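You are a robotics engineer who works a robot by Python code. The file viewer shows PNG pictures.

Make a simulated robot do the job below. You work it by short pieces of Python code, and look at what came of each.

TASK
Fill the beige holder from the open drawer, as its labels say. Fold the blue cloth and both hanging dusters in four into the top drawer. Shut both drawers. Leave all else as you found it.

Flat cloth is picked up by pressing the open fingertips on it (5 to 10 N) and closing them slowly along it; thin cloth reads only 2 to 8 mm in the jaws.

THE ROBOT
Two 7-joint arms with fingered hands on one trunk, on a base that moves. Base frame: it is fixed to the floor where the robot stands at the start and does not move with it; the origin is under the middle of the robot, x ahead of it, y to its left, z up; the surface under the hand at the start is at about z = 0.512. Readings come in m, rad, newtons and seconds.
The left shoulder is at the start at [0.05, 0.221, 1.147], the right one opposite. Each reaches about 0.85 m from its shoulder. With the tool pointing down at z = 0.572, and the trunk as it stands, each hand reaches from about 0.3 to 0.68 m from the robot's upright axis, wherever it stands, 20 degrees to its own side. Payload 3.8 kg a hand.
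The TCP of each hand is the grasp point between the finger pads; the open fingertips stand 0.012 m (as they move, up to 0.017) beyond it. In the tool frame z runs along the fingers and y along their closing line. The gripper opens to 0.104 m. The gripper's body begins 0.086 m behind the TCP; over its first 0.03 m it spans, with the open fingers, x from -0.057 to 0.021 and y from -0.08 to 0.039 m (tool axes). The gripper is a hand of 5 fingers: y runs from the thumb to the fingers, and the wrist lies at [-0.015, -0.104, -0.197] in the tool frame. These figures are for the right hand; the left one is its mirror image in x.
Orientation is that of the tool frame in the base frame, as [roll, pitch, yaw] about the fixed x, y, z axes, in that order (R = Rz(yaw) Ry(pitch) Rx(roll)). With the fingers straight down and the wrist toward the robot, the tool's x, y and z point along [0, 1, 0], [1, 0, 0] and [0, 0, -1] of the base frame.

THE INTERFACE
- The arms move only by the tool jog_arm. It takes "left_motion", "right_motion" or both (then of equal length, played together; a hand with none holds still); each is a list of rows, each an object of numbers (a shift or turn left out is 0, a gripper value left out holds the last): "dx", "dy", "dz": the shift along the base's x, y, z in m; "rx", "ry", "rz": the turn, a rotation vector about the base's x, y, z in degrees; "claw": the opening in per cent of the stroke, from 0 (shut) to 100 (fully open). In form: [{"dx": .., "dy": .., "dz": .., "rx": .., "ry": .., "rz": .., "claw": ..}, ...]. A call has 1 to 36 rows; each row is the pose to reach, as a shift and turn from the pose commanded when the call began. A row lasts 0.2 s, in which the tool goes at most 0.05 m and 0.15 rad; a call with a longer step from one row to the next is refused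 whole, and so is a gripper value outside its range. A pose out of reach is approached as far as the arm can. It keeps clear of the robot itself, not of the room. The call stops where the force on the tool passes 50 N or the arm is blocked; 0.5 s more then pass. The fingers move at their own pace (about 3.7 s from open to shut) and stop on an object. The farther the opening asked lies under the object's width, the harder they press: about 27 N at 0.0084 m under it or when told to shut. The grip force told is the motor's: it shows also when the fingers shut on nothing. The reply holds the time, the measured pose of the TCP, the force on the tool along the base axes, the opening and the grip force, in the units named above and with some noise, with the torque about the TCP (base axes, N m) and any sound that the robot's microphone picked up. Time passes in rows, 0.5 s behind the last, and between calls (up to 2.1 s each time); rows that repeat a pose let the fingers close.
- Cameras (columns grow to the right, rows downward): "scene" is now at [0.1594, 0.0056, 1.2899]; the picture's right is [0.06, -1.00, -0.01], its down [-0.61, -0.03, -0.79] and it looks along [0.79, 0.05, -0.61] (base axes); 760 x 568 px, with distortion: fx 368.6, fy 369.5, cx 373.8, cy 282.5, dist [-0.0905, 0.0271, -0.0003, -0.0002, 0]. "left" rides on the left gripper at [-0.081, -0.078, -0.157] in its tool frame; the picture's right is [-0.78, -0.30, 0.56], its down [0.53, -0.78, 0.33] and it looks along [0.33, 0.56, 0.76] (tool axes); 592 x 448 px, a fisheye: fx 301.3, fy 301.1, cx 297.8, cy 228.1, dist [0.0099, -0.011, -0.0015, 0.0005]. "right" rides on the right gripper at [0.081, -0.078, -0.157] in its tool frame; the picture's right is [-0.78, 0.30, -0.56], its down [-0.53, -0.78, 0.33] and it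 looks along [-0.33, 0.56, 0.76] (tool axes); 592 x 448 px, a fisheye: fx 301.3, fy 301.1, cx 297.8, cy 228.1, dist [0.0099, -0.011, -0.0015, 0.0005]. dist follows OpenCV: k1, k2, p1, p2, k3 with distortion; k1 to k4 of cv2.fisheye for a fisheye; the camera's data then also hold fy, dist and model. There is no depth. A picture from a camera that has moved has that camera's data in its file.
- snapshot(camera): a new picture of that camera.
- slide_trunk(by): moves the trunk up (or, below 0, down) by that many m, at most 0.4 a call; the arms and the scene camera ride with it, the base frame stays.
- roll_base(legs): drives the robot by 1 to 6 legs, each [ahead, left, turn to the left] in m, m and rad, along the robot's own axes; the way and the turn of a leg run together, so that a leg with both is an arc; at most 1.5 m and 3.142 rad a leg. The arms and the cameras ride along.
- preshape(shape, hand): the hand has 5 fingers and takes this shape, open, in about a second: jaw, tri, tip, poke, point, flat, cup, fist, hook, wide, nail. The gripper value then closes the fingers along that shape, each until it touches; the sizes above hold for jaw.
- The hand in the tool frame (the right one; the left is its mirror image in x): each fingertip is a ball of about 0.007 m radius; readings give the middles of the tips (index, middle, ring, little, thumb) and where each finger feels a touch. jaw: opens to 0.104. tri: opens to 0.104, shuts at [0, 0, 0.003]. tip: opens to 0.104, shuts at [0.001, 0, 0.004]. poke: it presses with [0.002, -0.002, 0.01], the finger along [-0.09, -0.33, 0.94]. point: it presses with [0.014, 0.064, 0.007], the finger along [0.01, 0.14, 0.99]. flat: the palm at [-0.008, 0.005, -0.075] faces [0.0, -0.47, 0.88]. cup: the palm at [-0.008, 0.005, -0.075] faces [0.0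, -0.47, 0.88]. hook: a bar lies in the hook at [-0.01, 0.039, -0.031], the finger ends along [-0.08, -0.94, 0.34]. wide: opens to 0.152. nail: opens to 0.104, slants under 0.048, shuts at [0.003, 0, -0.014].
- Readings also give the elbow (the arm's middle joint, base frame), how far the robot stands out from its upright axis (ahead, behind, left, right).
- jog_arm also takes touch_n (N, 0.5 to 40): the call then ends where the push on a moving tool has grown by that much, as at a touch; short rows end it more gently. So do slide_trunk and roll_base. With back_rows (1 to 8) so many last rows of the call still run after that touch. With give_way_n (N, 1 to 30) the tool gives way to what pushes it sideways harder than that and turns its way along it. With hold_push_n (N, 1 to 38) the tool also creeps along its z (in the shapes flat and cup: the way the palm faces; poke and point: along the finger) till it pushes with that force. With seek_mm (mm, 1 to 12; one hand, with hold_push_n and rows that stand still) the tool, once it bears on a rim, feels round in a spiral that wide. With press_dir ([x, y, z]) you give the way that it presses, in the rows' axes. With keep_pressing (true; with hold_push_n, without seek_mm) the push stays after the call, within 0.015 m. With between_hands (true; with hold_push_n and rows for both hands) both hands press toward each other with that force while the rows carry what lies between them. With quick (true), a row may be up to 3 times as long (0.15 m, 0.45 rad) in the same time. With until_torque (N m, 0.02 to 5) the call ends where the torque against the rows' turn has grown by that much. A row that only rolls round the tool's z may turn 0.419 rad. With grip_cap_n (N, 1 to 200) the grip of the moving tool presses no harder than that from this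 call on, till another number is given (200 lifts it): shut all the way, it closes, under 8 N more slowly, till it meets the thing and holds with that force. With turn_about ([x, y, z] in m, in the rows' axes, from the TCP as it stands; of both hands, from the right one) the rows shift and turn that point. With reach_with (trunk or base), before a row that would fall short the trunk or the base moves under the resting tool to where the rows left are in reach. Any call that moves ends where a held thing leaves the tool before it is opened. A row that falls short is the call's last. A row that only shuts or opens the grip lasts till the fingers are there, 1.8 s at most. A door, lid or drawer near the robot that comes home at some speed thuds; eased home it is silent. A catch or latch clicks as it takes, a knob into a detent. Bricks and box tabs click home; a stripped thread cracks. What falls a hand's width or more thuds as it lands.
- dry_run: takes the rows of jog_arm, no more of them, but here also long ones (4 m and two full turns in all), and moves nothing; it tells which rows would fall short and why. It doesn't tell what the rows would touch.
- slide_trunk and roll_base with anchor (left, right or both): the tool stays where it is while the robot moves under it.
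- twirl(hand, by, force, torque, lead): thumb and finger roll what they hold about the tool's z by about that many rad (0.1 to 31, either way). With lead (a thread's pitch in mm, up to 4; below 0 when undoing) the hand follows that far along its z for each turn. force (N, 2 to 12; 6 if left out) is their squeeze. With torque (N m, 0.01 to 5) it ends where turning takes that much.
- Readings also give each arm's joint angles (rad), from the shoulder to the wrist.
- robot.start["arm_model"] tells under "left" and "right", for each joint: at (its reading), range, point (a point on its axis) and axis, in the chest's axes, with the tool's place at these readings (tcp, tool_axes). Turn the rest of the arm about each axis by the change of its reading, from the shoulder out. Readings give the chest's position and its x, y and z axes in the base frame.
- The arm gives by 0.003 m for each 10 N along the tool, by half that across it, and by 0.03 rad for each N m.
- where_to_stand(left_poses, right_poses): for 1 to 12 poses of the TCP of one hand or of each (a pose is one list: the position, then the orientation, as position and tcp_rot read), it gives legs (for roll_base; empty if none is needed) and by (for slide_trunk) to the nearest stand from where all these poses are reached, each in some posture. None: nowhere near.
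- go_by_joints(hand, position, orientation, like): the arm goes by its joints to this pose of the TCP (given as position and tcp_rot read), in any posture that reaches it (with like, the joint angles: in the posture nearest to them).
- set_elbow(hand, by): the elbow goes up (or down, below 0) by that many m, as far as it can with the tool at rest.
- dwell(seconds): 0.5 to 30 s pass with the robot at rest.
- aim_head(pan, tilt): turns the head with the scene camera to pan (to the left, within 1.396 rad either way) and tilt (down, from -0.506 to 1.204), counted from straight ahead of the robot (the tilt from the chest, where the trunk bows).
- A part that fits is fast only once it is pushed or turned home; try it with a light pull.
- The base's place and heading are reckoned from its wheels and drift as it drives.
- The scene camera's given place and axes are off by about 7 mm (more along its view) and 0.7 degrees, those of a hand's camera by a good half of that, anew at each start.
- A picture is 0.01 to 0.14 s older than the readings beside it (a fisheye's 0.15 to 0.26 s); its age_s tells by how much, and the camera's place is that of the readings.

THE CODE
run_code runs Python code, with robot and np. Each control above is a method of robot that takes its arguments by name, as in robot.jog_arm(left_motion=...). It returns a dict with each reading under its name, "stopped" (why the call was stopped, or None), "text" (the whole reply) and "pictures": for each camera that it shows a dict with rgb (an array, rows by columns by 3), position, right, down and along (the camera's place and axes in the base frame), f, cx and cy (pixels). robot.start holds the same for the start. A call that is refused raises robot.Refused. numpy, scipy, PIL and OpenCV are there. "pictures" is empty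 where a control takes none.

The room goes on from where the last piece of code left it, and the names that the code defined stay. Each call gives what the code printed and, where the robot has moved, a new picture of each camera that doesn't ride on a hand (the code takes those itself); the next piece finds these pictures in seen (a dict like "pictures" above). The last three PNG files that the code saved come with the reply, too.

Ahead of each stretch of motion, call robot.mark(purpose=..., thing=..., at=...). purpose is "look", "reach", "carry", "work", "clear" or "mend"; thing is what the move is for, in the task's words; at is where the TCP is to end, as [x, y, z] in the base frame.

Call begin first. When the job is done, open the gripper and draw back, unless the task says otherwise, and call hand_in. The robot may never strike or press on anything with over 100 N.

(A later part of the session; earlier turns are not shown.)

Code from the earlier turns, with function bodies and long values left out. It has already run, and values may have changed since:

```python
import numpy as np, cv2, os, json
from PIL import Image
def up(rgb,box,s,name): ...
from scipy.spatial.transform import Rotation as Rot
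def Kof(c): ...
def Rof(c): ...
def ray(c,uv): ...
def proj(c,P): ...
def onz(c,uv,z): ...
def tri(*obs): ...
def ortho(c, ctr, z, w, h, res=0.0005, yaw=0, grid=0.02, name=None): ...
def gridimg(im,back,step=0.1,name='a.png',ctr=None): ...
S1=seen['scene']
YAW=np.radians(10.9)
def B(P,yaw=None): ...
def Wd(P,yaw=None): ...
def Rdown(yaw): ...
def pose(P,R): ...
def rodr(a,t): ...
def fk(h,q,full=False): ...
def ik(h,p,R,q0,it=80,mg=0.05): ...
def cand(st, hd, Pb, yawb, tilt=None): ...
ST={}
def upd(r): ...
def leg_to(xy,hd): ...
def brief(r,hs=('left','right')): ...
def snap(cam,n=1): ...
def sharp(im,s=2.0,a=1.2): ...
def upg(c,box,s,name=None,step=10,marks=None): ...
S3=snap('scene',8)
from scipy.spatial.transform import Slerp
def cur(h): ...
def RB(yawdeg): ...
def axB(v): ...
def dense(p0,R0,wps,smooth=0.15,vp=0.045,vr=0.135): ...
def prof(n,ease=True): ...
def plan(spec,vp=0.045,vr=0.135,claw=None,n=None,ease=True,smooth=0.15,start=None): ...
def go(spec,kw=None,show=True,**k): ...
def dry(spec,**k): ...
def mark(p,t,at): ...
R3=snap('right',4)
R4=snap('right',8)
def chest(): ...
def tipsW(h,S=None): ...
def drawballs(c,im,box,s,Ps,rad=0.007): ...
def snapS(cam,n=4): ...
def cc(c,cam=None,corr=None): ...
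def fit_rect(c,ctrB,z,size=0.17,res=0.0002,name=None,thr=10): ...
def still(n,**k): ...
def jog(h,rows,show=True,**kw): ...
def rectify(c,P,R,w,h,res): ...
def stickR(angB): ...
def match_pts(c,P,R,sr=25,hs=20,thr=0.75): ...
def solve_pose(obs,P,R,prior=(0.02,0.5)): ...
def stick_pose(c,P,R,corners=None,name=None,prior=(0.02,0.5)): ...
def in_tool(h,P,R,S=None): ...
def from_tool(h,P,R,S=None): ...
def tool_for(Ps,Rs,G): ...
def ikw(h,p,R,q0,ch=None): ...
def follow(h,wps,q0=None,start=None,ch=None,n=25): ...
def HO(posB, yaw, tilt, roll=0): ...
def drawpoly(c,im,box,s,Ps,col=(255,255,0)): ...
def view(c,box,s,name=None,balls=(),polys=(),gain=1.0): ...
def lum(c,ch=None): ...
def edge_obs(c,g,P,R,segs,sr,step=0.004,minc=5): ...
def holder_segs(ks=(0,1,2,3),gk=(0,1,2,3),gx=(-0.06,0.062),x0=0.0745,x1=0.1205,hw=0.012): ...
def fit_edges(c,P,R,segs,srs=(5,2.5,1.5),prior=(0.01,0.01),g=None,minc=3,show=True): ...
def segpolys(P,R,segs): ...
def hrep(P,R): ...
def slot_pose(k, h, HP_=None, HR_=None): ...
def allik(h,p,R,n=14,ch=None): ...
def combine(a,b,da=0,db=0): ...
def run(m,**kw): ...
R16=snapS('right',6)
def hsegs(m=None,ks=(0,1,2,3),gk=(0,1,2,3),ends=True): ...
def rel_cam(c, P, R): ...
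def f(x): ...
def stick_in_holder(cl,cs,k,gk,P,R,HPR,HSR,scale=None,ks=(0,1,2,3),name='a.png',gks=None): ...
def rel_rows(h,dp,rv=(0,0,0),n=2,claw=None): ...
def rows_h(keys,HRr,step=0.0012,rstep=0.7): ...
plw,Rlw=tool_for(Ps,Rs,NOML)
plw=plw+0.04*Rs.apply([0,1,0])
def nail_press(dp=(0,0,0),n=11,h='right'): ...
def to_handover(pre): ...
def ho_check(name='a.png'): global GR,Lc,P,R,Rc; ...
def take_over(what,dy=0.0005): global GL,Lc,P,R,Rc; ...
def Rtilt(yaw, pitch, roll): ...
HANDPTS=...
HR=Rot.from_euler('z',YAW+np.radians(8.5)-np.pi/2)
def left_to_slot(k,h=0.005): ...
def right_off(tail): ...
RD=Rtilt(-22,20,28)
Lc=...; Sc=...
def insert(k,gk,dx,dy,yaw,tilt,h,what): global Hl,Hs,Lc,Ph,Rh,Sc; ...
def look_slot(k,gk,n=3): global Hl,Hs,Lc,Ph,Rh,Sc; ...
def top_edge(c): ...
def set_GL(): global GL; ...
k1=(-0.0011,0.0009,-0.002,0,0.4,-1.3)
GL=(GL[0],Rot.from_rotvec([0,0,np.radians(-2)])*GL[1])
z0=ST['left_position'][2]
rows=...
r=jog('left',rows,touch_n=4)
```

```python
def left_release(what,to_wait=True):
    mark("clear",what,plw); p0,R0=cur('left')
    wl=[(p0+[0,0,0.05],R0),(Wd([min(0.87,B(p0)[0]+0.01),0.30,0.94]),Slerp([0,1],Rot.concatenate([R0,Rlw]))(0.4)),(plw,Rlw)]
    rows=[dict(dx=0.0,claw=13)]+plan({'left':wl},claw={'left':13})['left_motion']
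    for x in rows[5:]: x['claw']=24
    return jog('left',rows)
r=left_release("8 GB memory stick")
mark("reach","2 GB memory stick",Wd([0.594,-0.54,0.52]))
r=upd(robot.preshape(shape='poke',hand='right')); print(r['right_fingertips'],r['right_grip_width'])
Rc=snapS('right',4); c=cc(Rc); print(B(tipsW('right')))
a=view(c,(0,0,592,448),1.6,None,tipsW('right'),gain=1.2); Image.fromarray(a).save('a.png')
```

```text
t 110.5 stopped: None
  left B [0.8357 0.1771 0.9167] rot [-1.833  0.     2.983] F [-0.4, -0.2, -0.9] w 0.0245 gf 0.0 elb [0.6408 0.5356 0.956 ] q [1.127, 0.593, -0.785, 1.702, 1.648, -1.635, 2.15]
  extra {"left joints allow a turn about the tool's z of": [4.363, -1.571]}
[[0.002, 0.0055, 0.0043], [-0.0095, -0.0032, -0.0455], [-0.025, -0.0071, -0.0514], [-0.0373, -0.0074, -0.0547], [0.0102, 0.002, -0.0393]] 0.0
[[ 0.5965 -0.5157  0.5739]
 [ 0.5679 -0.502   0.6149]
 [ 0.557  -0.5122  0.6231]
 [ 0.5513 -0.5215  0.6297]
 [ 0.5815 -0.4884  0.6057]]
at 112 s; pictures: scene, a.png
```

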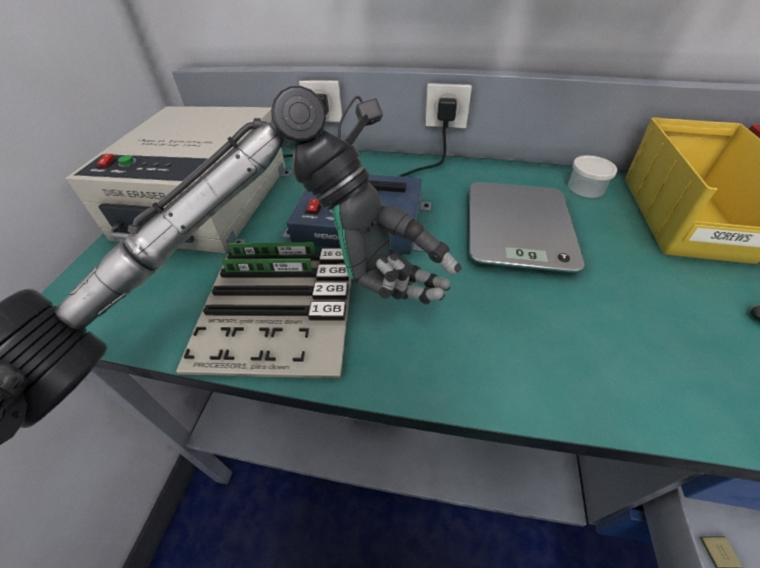

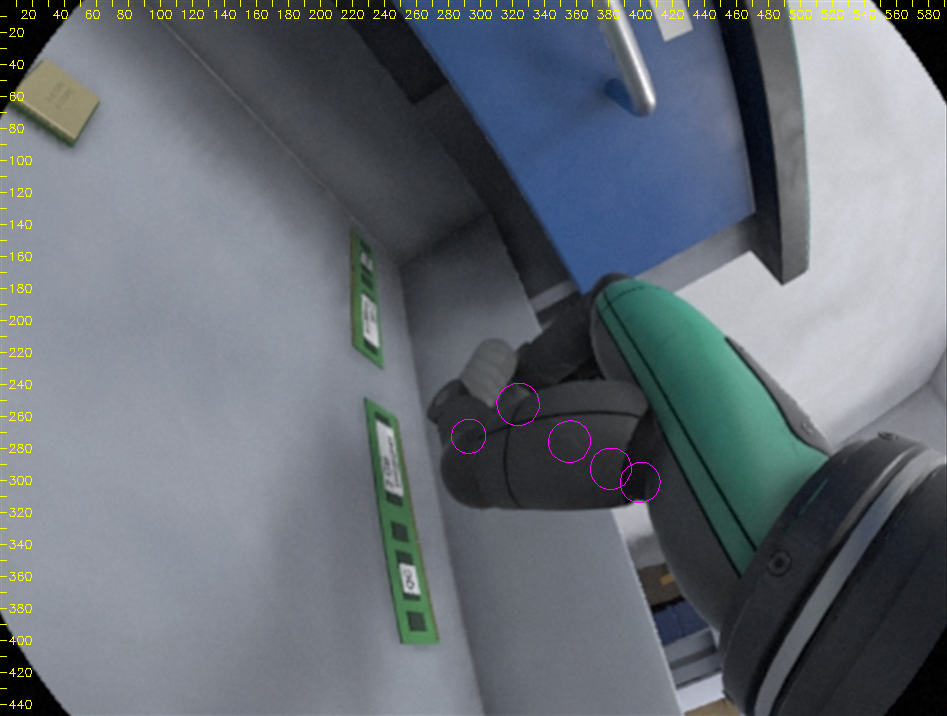

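```python
P3,R3_=stick_pose(c,Wd([0.5935,-0.545,0.5125]),stickR(2),prior=(0.004,0.02)); print(B(P3))
P4,R4_=stick_pose(c,Wd([0.759,-0.535,0.5125]),stickR(178.4),prior=(0.004,0.02)); print(B(P4))
POKE=np.array([0.002,0.0055,0.0043])
tip=Wd([0.594,-0.539,0.524]); p=tip-RD.apply(POKE); print(B(p+RD.apply(HANDPTS)).round(3).tolist())
r=go({'right':[(p+[0,0,0.015],RD),(p,RD)]},vp=0.015,kw=dict(touch_n=4))
r=jog('right',still(7),hold_push_n=4,press_dir=[0,0,-1]); print(B(tipsW('right')[0]))
Rc=snapS('right',3); view(cc(Rc),(180,120,400,440),3,'a.png',tipsW('right')[:1],gain=1.3);
```

```text
pts 23 res 0.17
[ 0.5926 -0.5474  0.5132]
pts 15 res 0.26
[ 0.7601 -0.5385  0.5112]
[[0.582, -0.575, 0.598], [0.534, -0.565, 0.573], [0.572, -0.557, 0.638], [0.54, -0.536, 0.661], [0.6, -0.485, 0.612], [0.568, -0.464, 0.634], [0.529, -0.501, 0.531], [0.494, -0.348, 0.594], [0.488, -0.365, 0.624], [0.424, -0.445, 0.647]]
t 114.8 stopped: None
  right B [ 0.5872 -0.538   0.5259] rot [2.641 0.332 1.38 ] F [-0.2, -0.3, -0.1] w 0.0 gf 0.1 elb [ 0.3867 -0.1713  0.827 ] q [0.014, 0.321, 1.241, 0.81, 1.81, -0.789, -2.246]
  extra {"right joints allow a turn about the tool's z of": [5.236, -6.283]}
t 116.6 stopped: None
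  right B [ 0.5864 -0.538   0.5218] rot [2.637 0.329 1.379] F [-0.9, 0.2, 3.3] w 0.0 gf 0.1 elb [ 0.3896 -0.1759  0.8289] q [0.026, 0.335, 1.25, 0.768, 1.819, -0.799, -2.274]
  extra {'left_mean force': [-0.41, -0.12, -0.75], 'right_mean force': [-0.44, 0.19, 2.45], 'right_touch': [[0.0043, 0.0029, 0.0101], None, None, None, None], "right joints allow a turn about the tool's z of": [5.236, -2.094]}
[ 0.5907 -0.5387  0.519 ]
at 117 s; pictures: scene, a.png
```

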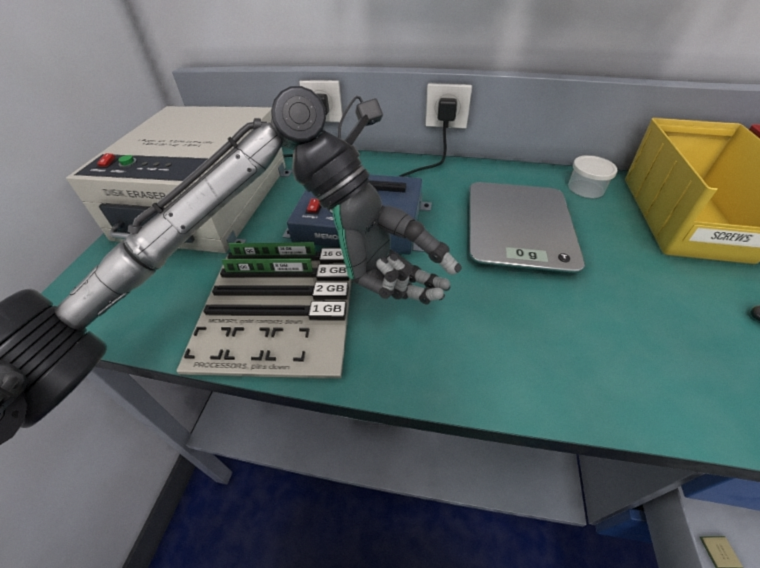

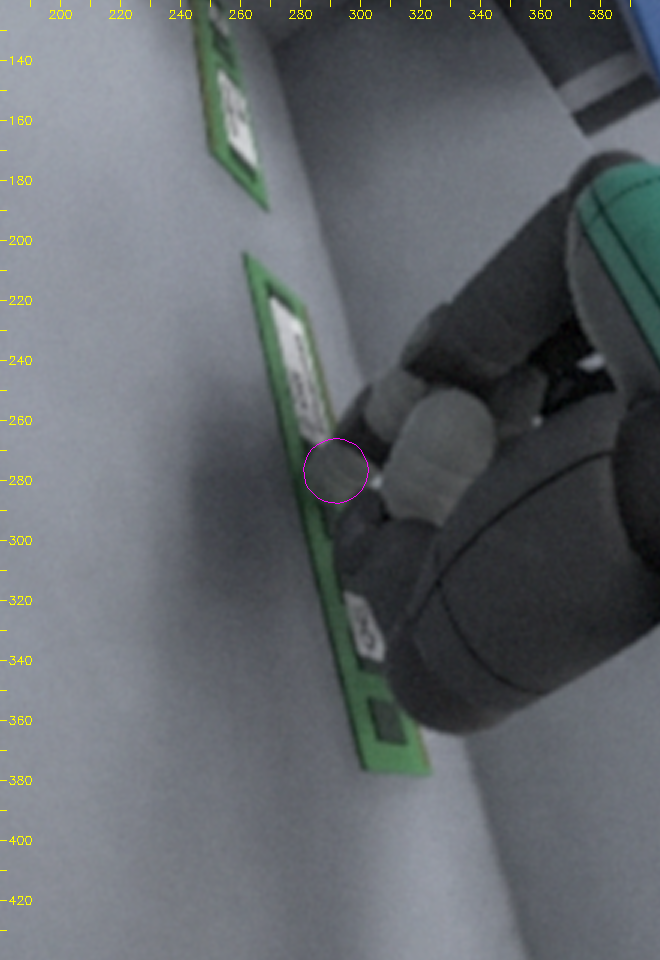

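```python
def odd(r):
    ks=set(robot.start.keys())|{'left_touch','right_touch','left_mean force','right_mean force'}
    for ln in r['text'].split('\n'):
        if ln.split(':')[0] not in ks and 'joints allow' not in ln and ln.strip(): print('  !!',ln)
_upd0=upd
def upd(r):
    odd(r); return _upd0(r)
odd(r)
def brief(r,hs=('left','right')):
    print('t',r.get('time'),'stopped:',str(r.get('stopped'))[:90])
    for h in hs:
        if h+'_position' in r: print(' ',h,'B',B(r[h+'_position']),'F',r[h+'_wrist_force'],r.get(h+'_mean force',''),'w',r[h+'_grip_width'],'gf',r[h+'_grip_force'],'elb',B(r[h+'_elbow']).round(2),'q',np.round(r[h+'_joint angles'],2),'touch',r.get(h+'_touch'))
for nm,c_,uvs in [('R4',cc(R4),[(104,200),(200,110)]),('S1',S1,[(412,140),(430,210)]),('S3',S3,[(330,330),(390,370)]),('R3',cc(R3),[(107,280),(170,190)])]:
    out=[]
    for uv in uvs:
        d=B(ray(c_,uv)); o=B(c_['position']); out.append([round(float((o+d*(z-o[2])/d[2])[1]),4) for z in (0.60,0.62,0.64)])
    print(nm,out)
a=view(cc(R4),(60,60,280,260),4,gain=1.4); b=view(cc(R3),(40,130,260,330),4,gain=1.4); Image.fromarray(np.hstack([a,b])).save('a.png')
def Rlean(yaw,lean): return RB(yaw)*Rot.from_euler('x',np.radians(-lean))
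print(B(Rlean(-80,14).apply([0,-0.104,-0.197])))
```

```text
R4 [[-0.1973, -0.2029, -0.2085], [-0.2053, -0.2101, -0.2149]]
S1 [[-0.1936, -0.1882, -0.1829], [-0.1919, -0.1866, -0.1813]]
S3 [[-0.2098, -0.2006, -0.1913], [-0.2089, -0.1997, -0.1905]]
R3 [[-0.2142, -0.2165, -0.2187], [-0.2149, -0.2171, -0.2193]]
[-0.0258  0.1463  0.166 ]
at 117 s; pictures: a.png
```

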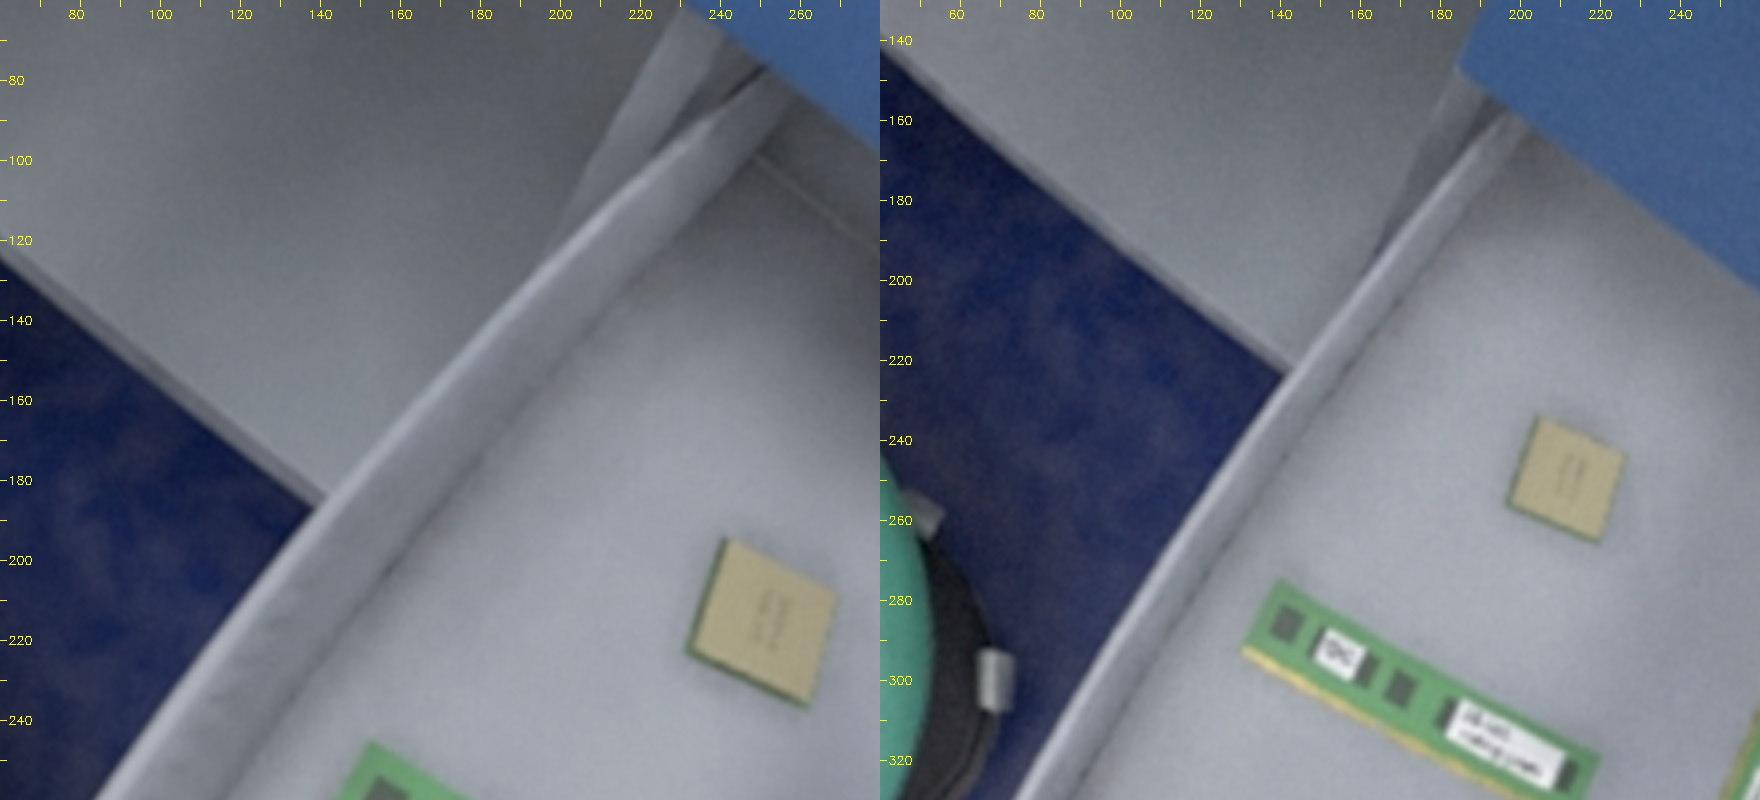

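```python
def drag_rows(wps,h='right',pt=None,**k):
    p0,R0=cur(h); t0=p0+R0.apply(pt)
    return plan({h:wps},start={h:(t0,R0)},**k)[h+'_motion'],[float(v) for v in R0.apply(pt)],t0
p0,R0=cur('right'); t0=p0+R0.apply(POKE); zt=t0[2]
wps=[(Wd([0.585,-0.47,zt]),Rot.from_rotvec(axB([1,0,0])*np.radians(-6))*Rlean(-42,14)),(Wd([0.575,-0.35,zt]),Rlean(-85,14))]
rows,ta,_=drag_rows(wps,pt=POKE,vp=0.012,vr=0.09)
print(len(rows),follow('right',[(w[0]-w[1].apply(POKE),w[1]) for w in wps])[:4])
mark("work","2 GB memory stick, slid off the drawer wall",wps[-1][0])
r=jog('right',rows,hold_push_n=3.5,press_dir=[0,0,-1],turn_about=ta); print(B(tipsW('right')[0]))
Rc=snapS('right',3); c=cc(Rc); im,bk=ortho(c,Wd([0.63,-0.42]),0.513,0.42,0.45,res=0.0006,yaw=YAW); Image.fromarray(im).save('a.png')
```

```text
18 (array([-0.165 , -0.3514,  0.7766,  1.7458, -0.8401, -0.6552,  1.1896]), np.float64(0.0001726766966252474), np.float64(0.04999999999999999), np.float64(0.8048291445667617))
  !! right hand out of reach, approached as far as the arm can: row 11 (row 11: the arm would meet the robot's body; short by 0.012 m and 0.07 rad)
t 119.2 stopped: None
  right B [ 0.5776 -0.4278  0.5209] F [0.5, -0.3, 5.1]  w 0.0 gf 0.0 elb [ 0.39 -0.01  0.8 ] q [ 0.03 -0.23  1.21  1.54  0.62 -0.38 -0.69] touch [[0.0052, 0.0021, 0.01], None, None, None, None]
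[ 0.5789 -0.4267  0.5171]
at 119 s; pictures: scene, a.png
```

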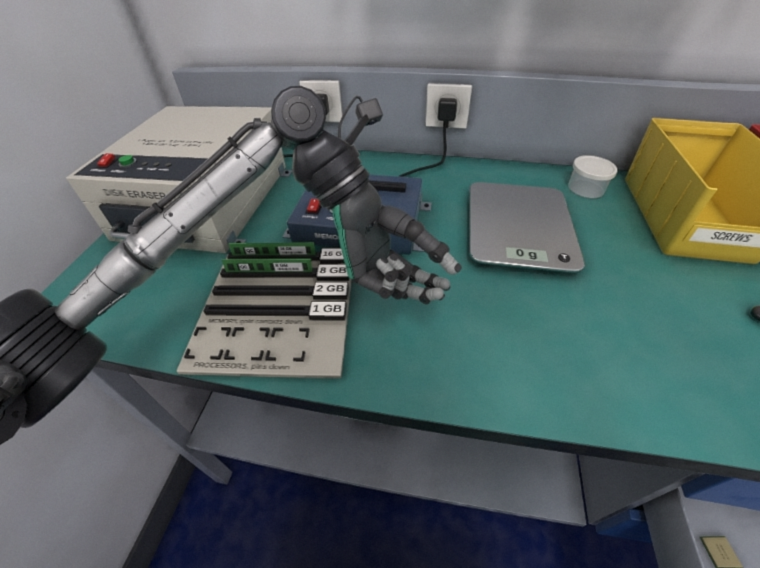

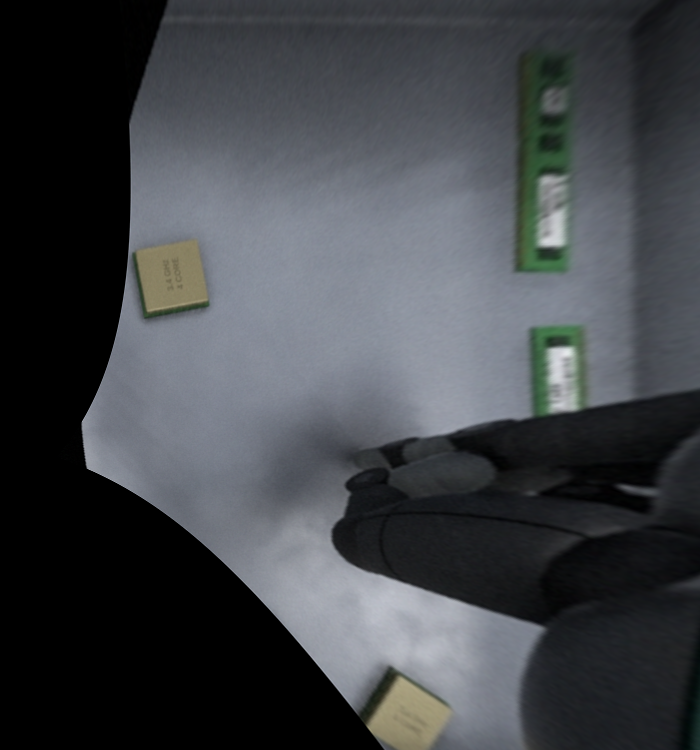

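```python
print(np.degrees((Rot.from_euler('z',-YAW)*cur('right')[1]*Rdown(0).inv()).as_euler('zyx')))
for yw,ln in [(-90,12),(-75,14),(-65,16)]:
    Rt=Rlean(yw,ln); f=lambda b:(Wd(b)-Rt.apply(POKE),Rt)
    H=B(f([0.585,-0.548,0.519])[0]+Rt.apply(HANDPTS)); print(yw,ln,'min v',H[:,1].min().round(3),'max u',H[:,0].max().round(3))
    p0,R0=cur('right')
    w1=[(p0+Wd([0,-0.01,0.025]),R0),f([0.585,-0.548,0.54]),f([0.585,-0.548,0.523])]
    w2=w1+[f([0.56,-0.34,0.519])]
    print(follow('right',w1)[:4],follow('right',w2,n=50)[:4])
    print(robot.dry_run(**plan({'right':w2},vp=0.03))['text'].split('\n')[0][:300])
```

```text
[-56.7758  -7.5951 -15.8194]
-90 12 min v -0.567 max u 0.695
(array([ 0.7654,  0.0799,  1.8556,  1.2084, -0.4311, -0.3345, -0.2179]), np.float64(3.8970289038004524e-05), np.float64(0.16375512522990884), np.float64(0.8013705472908064)) (array([ 1.1718, -0.3514,  2.4003,  1.7749,  0.7256, -0.3881, -1.5976]), np.float64(0.000197255809072625), np.float64(0.04999999999999999), np.float64(0.8013726641513514))
every row is in reach
-75 14 min v -0.58 max u 0.657
(array([ 0.4325,  0.0521,  1.5478,  1.2252,  0.0872, -0.4273, -0.4028]), np.float64(0.0001919557396902439), np.float64(0.16414821619048844), np.float64(0.7997881043113799)) (array([-0.2936, -0.3514,  0.7516,  1.786 , -0.6924, -0.4975,  1.044 ]), np.float64(0.00018496890865392286), np.float64(0.04999999999999999), np.float64(0.7997775124820934))
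right hand would fall short: row 11, 12, 13, 14 (row 11: the arm would meet the robot's body; short by 0.02 m and 0.0 rad; another posture of the arm reaches the last pose; with reach_with the robot looks for a place from which the rows are in reach)
-65 16 min v -0.587 max u 0.627
(array([ 0.221 ,  0.0935,  1.3621,  1.1977,  0.4624, -0.4196, -0.5618]), np.float64(0.0001941920876341895), np.float64(0.16432129952836688), np.float64(0.7994298102885656)) (array([-0.3327, -0.3514,  0.7856,  1.7699, -0.487 , -0.3087,  0.7748]), np.float64(0.0001928746883254726), np.float64(0.04999999999999999), np.float64(0.7992965105834406))
right hand would fall short: row 11, 12, 13, 14 (row 11: the arm would meet the robot's body; short by 0.018 m and 0.0 rad; another posture of the arm reaches the last pose; with reach_with the robot looks for a place from which the rows are in reach)
at 119 s; pictures: scene
```

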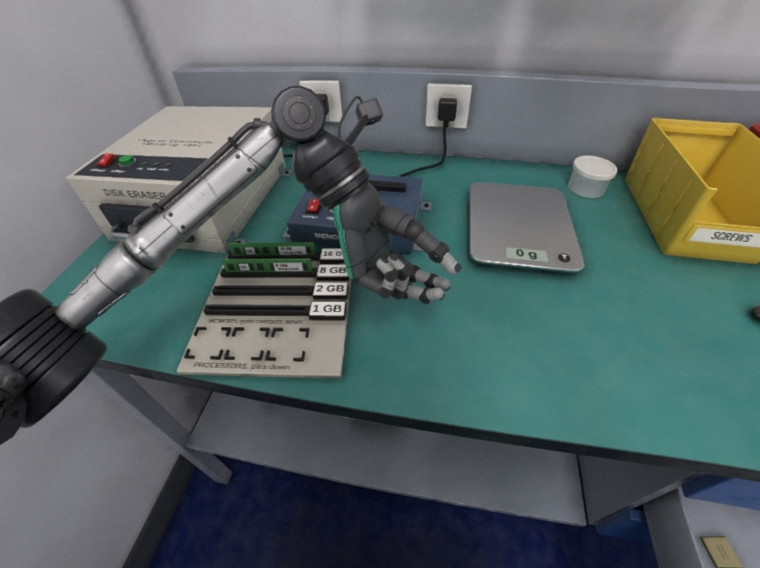

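```python
mark("mend","2 GB memory stick",Wd([0.585,-0.548,0.52]))
p0,R0=cur('right')
r=go({'right':[(p0+Wd([0,-0.02,0.025]),R0)]},vp=0.02)
r=upd(robot.set_elbow(hand='right',by=0.06)); brief(r,('right',))
Rt=Rlean(-90,12); fp=lambda b,Rt=Rt:(Wd(b)-Rt.apply(POKE),Rt)
w1=[fp([0.58,-0.549,0.54]),fp([0.58,-0.549,0.522])]
print(follow('right',w1)[:4]); print(robot.dry_run(**plan({'right':w1+[fp([0.56,-0.34,0.519])]},vp=0.03))['text'].split('\n')[0][:300])
```

```text
t 120.1 stopped: None
  right B [ 0.5771 -0.4467  0.5434] F [0.2, 0.3, 0.3]  w 0.0 gf 0.1 elb [ 0.37 -0.03  0.81] q [-0.02 -0.18  1.17  1.59  0.53 -0.44 -0.53] touch None
t 121.8 stopped: None
  right B [ 0.577  -0.4467  0.5429] F [0.4, 0.1, 0.4]  w 0.0 gf 0.0 elb [ 0.27 -0.13  0.86] q [-0.49  0.21  0.62  1.59 -0.3  -0.35  1.01] touch None
(array([-0.057 ,  0.3022,  0.7728,  1.2088, -0.4124, -0.7171,  1.1943]), np.float64(0.00018996041239172835), np.float64(0.6110157252690008), np.float64(0.8243035618079033))
every row is in reach
at 122 s; pictures: scene
```

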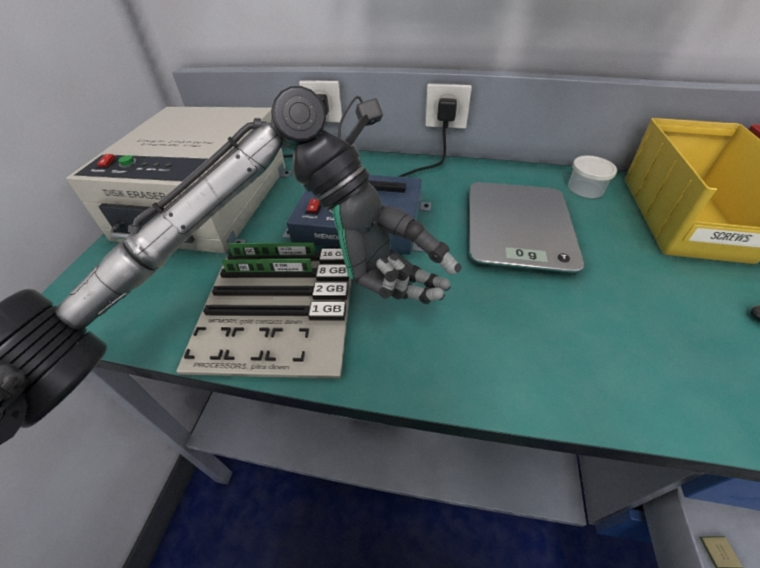

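```python
w1=[fp([0.568,-0.535,0.535]),fp([0.570,-0.550,0.5225])]
r=go({'right':w1},vp=0.02,kw=dict(touch_n=5))
Rc=snapS('right',3); c=cc(Rc); P3,R3_=stick_pose(c,P3,R3_,prior=(0.004,0.02)); print(B(P3),B(tipsW('right')[0]))
rows=still(6)+[dict(zip(['dx','dy','dz'],map(float,Wd([0,y,0])))) for y in (0.001,0.003,0.006,0.009,0.012,0.015)]
mark("work","2 GB memory stick, slid off the drawer wall",Wd([0.57,-0.535,0.52]))
r=jog('right',rows,hold_push_n=5,press_dir=[0,0,-1])
Rc=snapS('right',3); c2=cc(Rc); P3b,R3b=stick_pose(c2,P3+Wd([0,0.005,0]),R3_,prior=(0.006,0.03)); print(B(P3b),B(tipsW('right')[0]))
Image.fromarray(np.hstack([view(x,(150,130,400,380),3,gain=1.3) for x in (c,c2)])).save('a.png')
```

```text
t 126.3 stopped: None
  right B [ 0.568  -0.5437  0.5254] F [0.4, 0.6, 0.5]  w 0.0 gf 0.0 elb [ 0.37 -0.16  0.82] q [-0.08  0.3   0.78  1.22 -0.39 -0.71  1.18] touch None
pts 16 res 0.34
[ 0.5947 -0.5485  0.5119] [ 0.5712 -0.5416  0.5229]
t 129.2 stopped: None
  right B [ 0.5689 -0.5304  0.5248] F [0.1, -1.1, 5.1]  w 0.0 gf 0.0 elb [ 0.37 -0.15  0.82] q [-0.09  0.26  0.78  1.27 -0.43 -0.72  1.2 ] touch [[0.0045, 0.007, 0.0126], None, None, None, None]
pts 13 res 0.41
[ 0.5938 -0.546   0.5125] [ 0.5709 -0.5353  0.5218]
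at 129 s; pictures: scene, a.png
```

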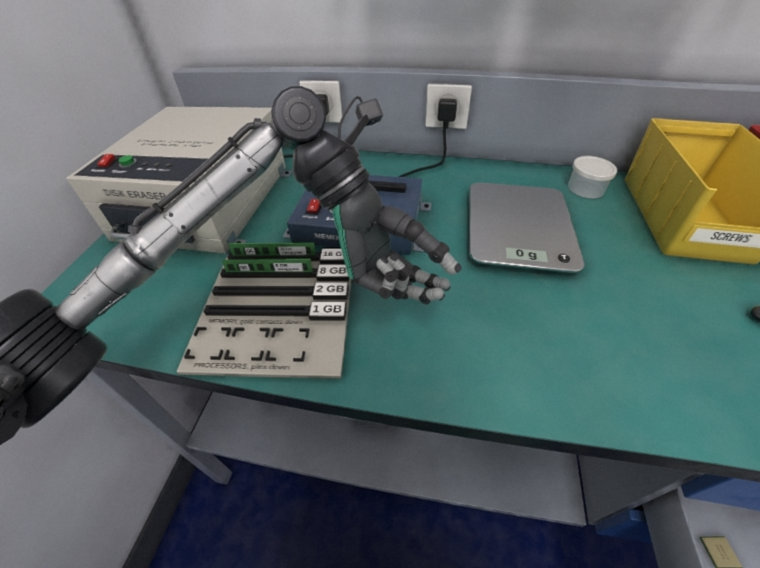

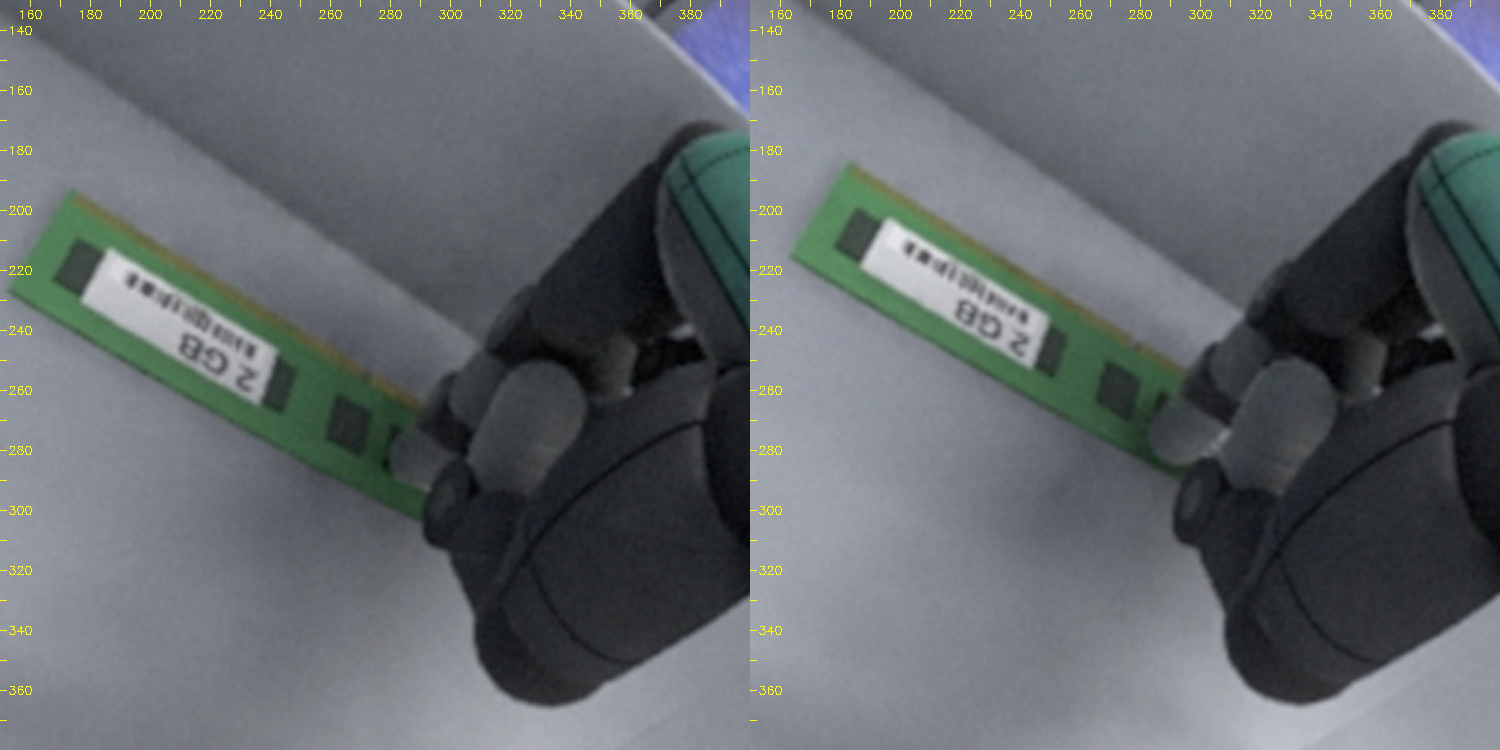

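```python
Rt2=Rlean(-90,33); mark("mend","2 GB memory stick",Wd([0.58,-0.55,0.52]))
w1=[fp([0.574,-0.542,0.529],Rlean(-90,20)),fp([0.582,-0.553,0.527],Rt2),fp([0.582,-0.553,0.522],Rt2)]
w2=w1+[fp([0.58,-0.465,0.519],Rt2)]
print(follow('right',w2,n=40)[:4]); t=robot.dry_run(**plan({'right':w2},vp=0.02))['text'].split('\n')[0][:300]; print(t)
if t.startswith('every'):
    r=go({'right':w1},vp=0.015,kw=dict(touch_n=5))
    Rc=snapS('right',3); c=cc(Rc); P3,R3_=stick_pose(c,P3b,R3b,prior=(0.004,0.02)); print(B(P3),B(tipsW('right')[0]))
    rows=still(5)+[dict(zip(['dx','dy','dz'],map(float,Wd([0,y,0])))) for y in (0.002,0.005,0.009,0.013,0.017,0.021)]
    r=jog('right',rows,hold_push_n=4,press_dir=[0,0,-1]); print(r['right_fingertips'][0])
    Rc=snapS('right',3); c2=cc(Rc); P3b,R3b=stick_pose(c2,P3+Wd([0,0.007,0]),R3_,prior=(0.008,0.03)); print(B(P3b),B(tipsW('right')[0]))
    Image.fromarray(np.hstack([view(x,(150,130,400,380),3,gain=1.3) for x in (c,c2)])).save('a.png')
```

```text
(array([-0.0887, -0.0021,  0.6751,  1.309 , -1.3604, -0.7592,  1.9156]), np.float64(0.00019901362426699498), np.float64(0.39932892295271843), np.float64(0.8067064555384331))
every row is in reach
t 130.9 stopped: None
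  right B [ 0.58   -0.5445  0.5215] F [0.4, 0.3, 4.0]  w 0.0 gf 0.1 elb [ 0.39 -0.14  0.81] q [-0.    0.23  0.7   1.04 -1.3  -0.67  1.97] touch [[0.0014, -0.0034, 0.0071], None, None, None, None]
pts 11 res 0.42
[ 0.5949 -0.5456  0.5125] [ 0.5819 -0.5461  0.5186]
t 133.6 stopped: None
  right B [ 0.5803 -0.5242  0.5213] F [0.3, -0.7, 3.9]  w 0.0 gf 0.0 elb [ 0.38 -0.12  0.81] q [-0.03  0.18  0.69  1.12 -1.3  -0.7   1.95] touch [[0.002, -0.0016, 0.0074], None, None, None, None]
[0.0019, -0.0002, 0.0033]
few 2
Traceback (most recent call last):
  File "code57", line 11, in <module>
    Rc=snapS('right',3); c2=cc(Rc); P3b,R3b=stick_pose(c2,P3+Wd([0,0.007,0]),R3_,prior=(0.008,0.03)); print(B(P3b),B(tipsW('right')[0]))
                                            ~~~~~~~~~~^^^^^^^^^^^^^^^^^^^^^^^^^^^^^^^^^^^^^^^^^^^^^^
  File "code22", line 26, in stick_pose
    print('pts',len(X),'res',round(float(e),2))
                                         ^
UnboundLocalError: cannot access local variable 'e' where it is not associated with a value
at 134 s; pictures: scene
```

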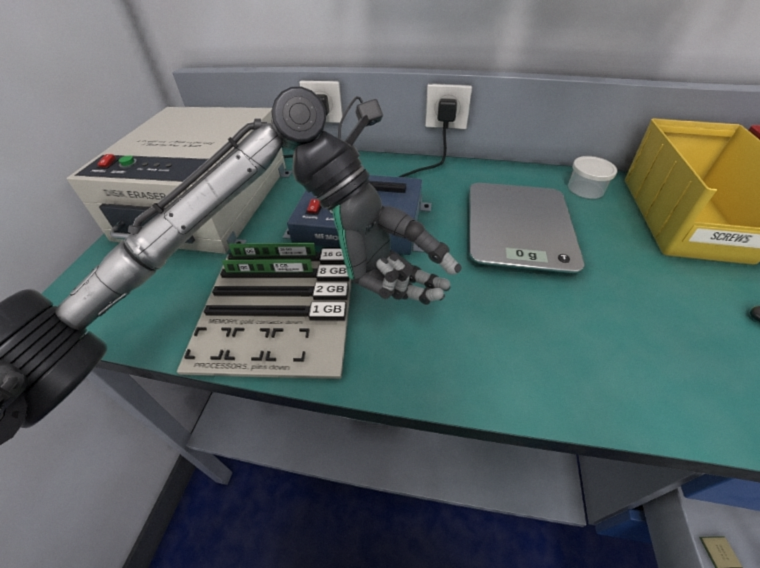

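```python
Image.fromarray(np.hstack([view(x,(130,130,400,380),3,gain=1.3) for x in (c,c2)])).save('a.png')
P3b,R3b=stick_pose(c2,P3+Wd([0,0.018,0]),R3_,prior=(0.008,0.03)); print(B(P3b),B(tipsW('right')[0]))
```

```text
pts 9 res 0.38
[ 0.5947 -0.5258  0.513 ] [ 0.5823 -0.5258  0.5184]
at 134 s; pictures: a.png
```

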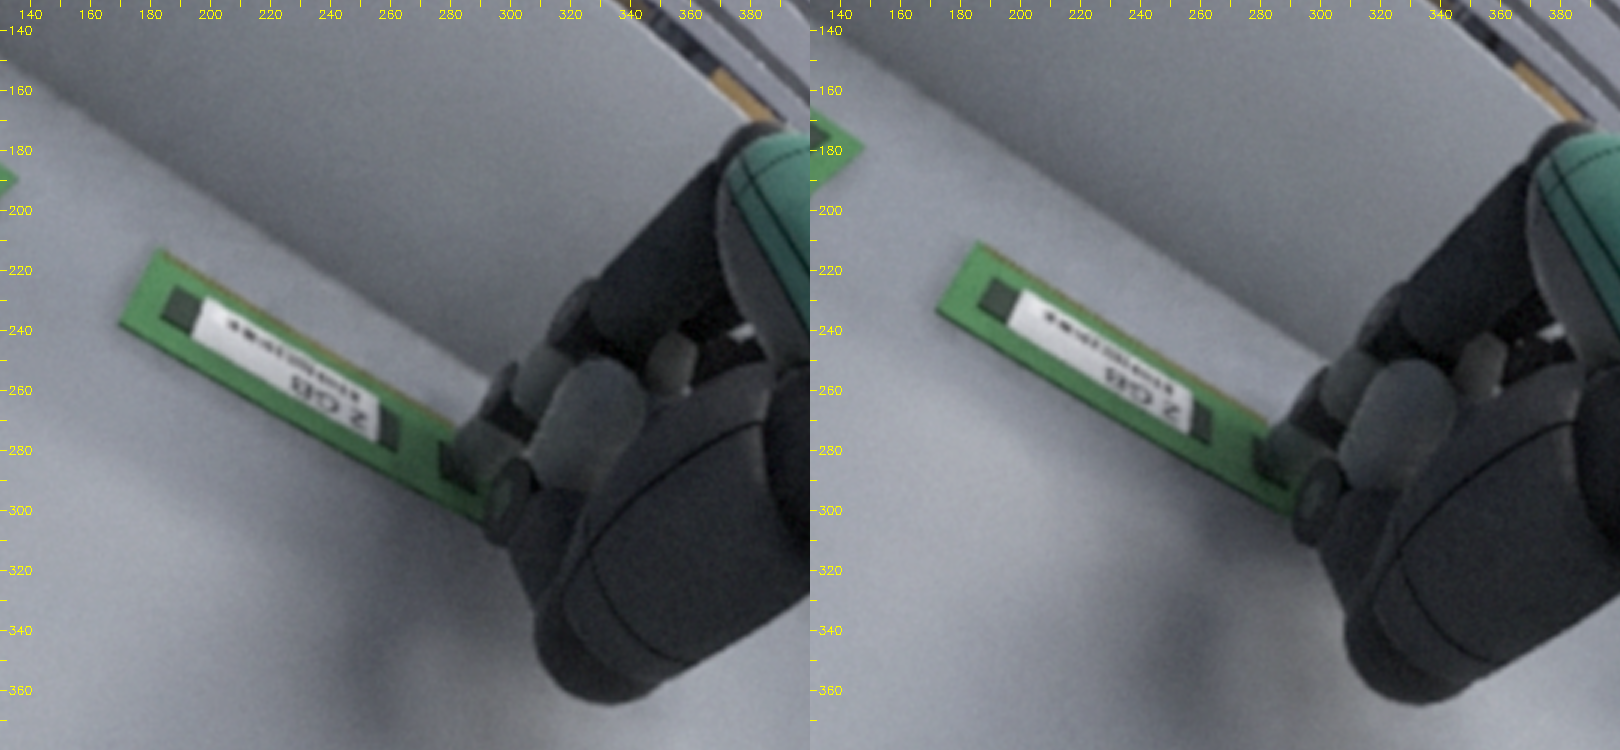

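```python
def onv(c,uv,v):
    d=B(ray(c,uv)); o=B(c['position']); return o+d*(v-o[1])/d[1]
def onu(c,uv,u):
    d=B(ray(c,uv)); o=B(c['position']); return o+d*(u-o[0])/d[0]
print('floor junction',B(onz(c2,(200,178),0.5113)),B(onz(c2,(280,236),0.5113)))
print('top edge',onv(c2,(360,148),-0.589),onv(cc(R16),(300,42),-0.589),onv(cc(R16),(425,158),-0.589))
Image.fromarray(np.hstack([view(c2,(250,20,450,200),4,gain=1.3),view(cc(R16),(250,0,450,180),4,gain=1.3)])).save('a.png')
POKE=np.array([0.002,0.0,0.0033])
for ln in (26,):
    Rt3=Rlean(-88,ln); w2=[fp([0.578,-0.47,0.5184],Rlean(-90,30)),fp([0.572,-0.42,0.5184],Rt3),fp([0.565,-0.33,0.5184],Rt3)]
    print(follow('right',w2,n=40)); print(robot.dry_run(**plan({'right':w2},vp=0.012))['text'].split('\n')[0][:300])
for pb,yw in [((0.608,-0.33,0.504),90),((0.608,-0.36,0.504),90),((0.608,-0.39,0.504),90),((0.6,-0.39,0.504),70)]:
    print(pb,yw,allik('right',Wd(pb),RB(yw),n=10)[:2])
```

```text
floor junction [ 0.6661 -0.5968  0.5113] [ 0.5857 -0.5887  0.5113]
top edge [ 0.5836 -0.589   0.6072] [ 0.6455 -0.589   0.6053] [ 0.4913 -0.589   0.6042]
(array([-0.2836, -0.2764,  0.5412,  1.6477, -1.3149, -0.8115,  1.7995]), np.float64(0.00013025197329740321), np.float64(0.1250779857893063), np.float64(0.8088872895265931), array([[ 0.427 ,  0.017 ,  1.0934],
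       [ 0.4272, -0.052 ,  1.0934],
       [ 0.3875, -0.0283,  1.019 ],
       [ 0.3157,  0.0126,  0.8297],
       [ 0.38  , -0.0344,  0.7553],
       [ 0.5416, -0.1491,  0.6529],
       [ 0.5434, -0.198 ,  0.628 ]]))
every row is in reach
(0.608, -0.33, 0.504) 90 [(0.79, array([ 0.07,  1.04, -0.45,  0.92, -1.12,  1.21,  0.74]), array([ 0.43, -0.3 ,  0.93]))]
(0.608, -0.36, 0.504) 90 [(0.38, array([0.93, 0.45, 2.12, 0.71, 2.09, 1.63, 0.04]), array([ 0.58, -0.2 ,  0.89])), (0.19, array([0.71, 0.38, 1.65, 0.71, 2.67, 1.76, 0.18]), array([ 0.55, -0.19,  0.86]))]
(0.608, -0.39, 0.504) 90 [(0.22, array([ 0.49,  0.75,  0.37,  0.25,  0.96, -1.56, -2.72]), array([ 0.51, -0.26,  0.9 ])), (0.18, array([ 0.8 ,  0.88, -2.39,  0.25,  0.36,  1.39,  0.28]), array([ 0.52, -0.26,  0.92]))]
(0.6, -0.39, 0.504) 70 [(0.58, array([ 0.09,  0.84,  0.07,  0.61,  1.71, -1.37, -2.34]), array([ 0.44, -0.27,  0.9 ])), (0.55, array([ 0.12,  0.75,  0.35,  0.61,  1.41, -1.46, -2.35]), array([ 0.44, -0.26,  0.88]))]
at 134 s; pictures: scene, a.png
```

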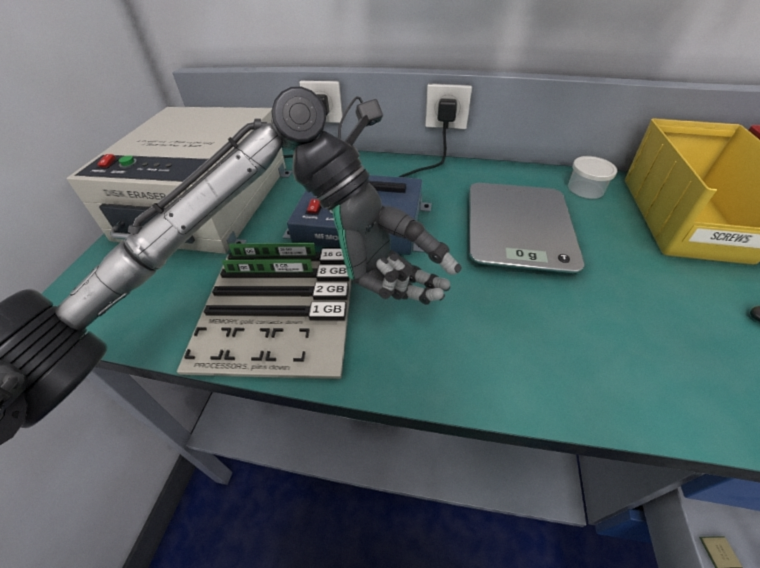

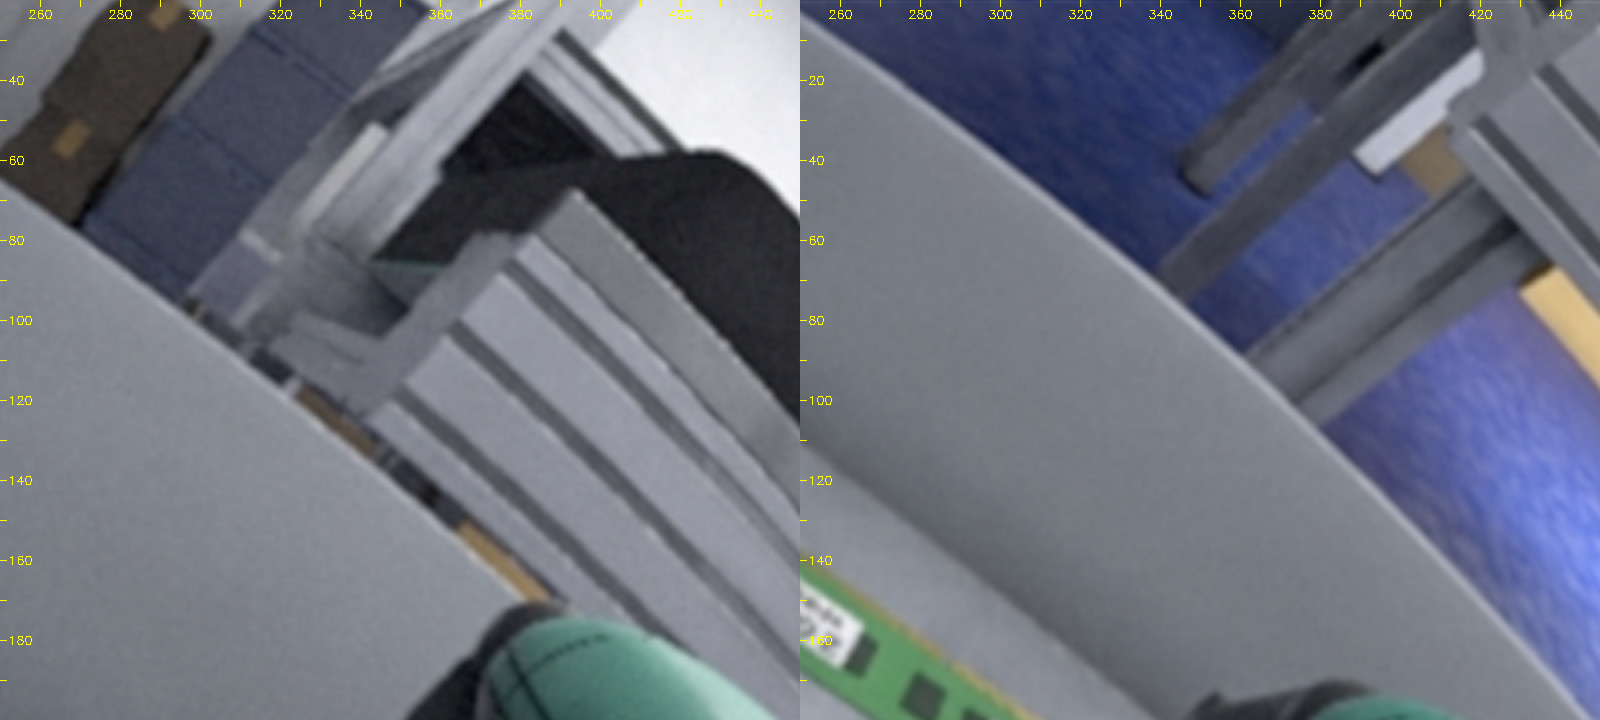

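```python
mark("work","2 GB memory stick, slid off the drawer wall",Wd([0.575,-0.468,0.52]))
p0,R0=cur('right'); rows=plan({'right':[(p0+Wd([-0.008,0.058,0]),R0)]},vp=0.009)['right_motion']
r=jog('right',rows,hold_push_n=3.5,press_dir=[0,0,-1])
Rc=snapS('right',3); c2=cc(Rc); P3,R3_=stick_pose(c2,P3b+Wd([-0.008,0.058,0]),R3b,prior=(0.008,0.03)); print(B(P3),np.degrees((Rot.from_euler('z',-YAW)*R3_).as_euler('xyz')),B(tipsW('right')[0]))
_r,_d,_a=np.array([-0.78,0.30,-0.56]),np.array([-0.53,-0.78,0.33]),np.array([-0.33,0.56,0.76])
CAMBOX=np.array([np.array([0.085,-0.085,-0.1665])+0.0175*i*_r+0.0175*j*_d+0.0125*k*_a for i in(-1,1) for j in(-1,1) for k in(-1,1)])
HP2=np.array([[-0.058,0.035,-0.045],[-0.058,-0.02,-0.045],[-0.058,0.041,-0.09],[-0.058,0.02,-0.129],[0.023,0.041,-0.09],[0.023,0.02,-0.129],[0.015,-0.042,-0.035]])
def Rlr(yaw,lean,roll): return RB(yaw)*Rot.from_euler('x',np.radians(-lean))*Rot.from_euler('y',np.radians(-roll))
for yw,ln,ro in [(-55,34,5),(-62,36,8),(-50,34,8)]:
    Rt4=Rlr(yw,ln,ro); p,_=fp([0.707,-0.535,0.5184],Rt4); H=B(p+Rt4.apply(HP2)); C=B(p+Rt4.apply(CAMBOX))
    print(yw,ln,ro,'down in tool',Rt4.inv().apply([0,0,-1]).round(2),'hand',H.min(0).round(3),H.max(0).round(3),'cam',C.min(0).round(3),C.max(0).round(3))
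    w=[fp([0.585,-0.475,0.535],Rt2),fp([0.69,-0.53,0.532],Rt4),fp([0.707,-0.535,0.5184],Rt4),fp([0.58,-0.512,0.5184],Rt4)]
    q,e,m,z,pts=follow('right',w,n=50); print('  ',q.round(2),round(e,4),round(m,2),pts[3].round(3),pts[5].round(3),pts[6].round(3),robot.dry_run(**plan({'right':w},vp=0.02))['text'].split('\n')[0][:200])
```

```text
t 135.7 stopped: None
  right B [ 0.5714 -0.4659  0.5196] F [0.0, -0.6, 2.4]  w 0.0 gf 0.0 elb [ 0.36 -0.08  0.81] q [-0.12  0.03  0.65  1.3  -1.32 -0.76  1.93] touch [[0.0005, 0.0033, 0.0082], None, None, None, None]
pts 9 res 0.41
[ 0.585  -0.4752  0.5119] [-3.4332 -1.339   1.0762] [ 0.5724 -0.4723  0.5192]
-55 34 5 down in tool [ 0.07 -0.56  0.83] hand [ 0.633 -0.566  0.526] [ 0.721 -0.47   0.643] cam [ 0.668 -0.366  0.578] [ 0.721 -0.328  0.632]
   [-0.38  0.41  0.41  1.14 -1.68 -0.47  2.53] 0.0002 0.43 [ 0.305 -0.179  0.859] [ 0.466 -0.349  0.627] [ 0.493 -0.393  0.609] every row is in reach
-62 36 8 down in tool [ 0.11 -0.59  0.8 ] hand [ 0.637 -0.556  0.523] [ 0.728 -0.464  0.643] cam [ 0.7   -0.362  0.568] [ 0.75  -0.325  0.622]
   [-0.28  0.3   0.49  1.15 -1.56 -0.55  2.26] 0.0002 0.43 [ 0.322 -0.151  0.838] [ 0.495 -0.328  0.62 ] [ 0.514 -0.377  0.604] every row is in reach
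-50 34 8 down in tool [ 0.12 -0.56  0.82] hand [ 0.636 -0.567  0.525] [ 0.723 -0.468  0.645] cam [ 0.66  -0.364  0.573] [ 0.713 -0.328  0.628]
   [-0.4   0.45  0.36  1.13 -1.72 -0.49  2.57] 0.0002 0.43 [ 0.303 -0.189  0.865] [ 0.461 -0.353  0.627] [ 0.489 -0.396  0.609] every row is in reach
at 136 s; pictures: scene
```

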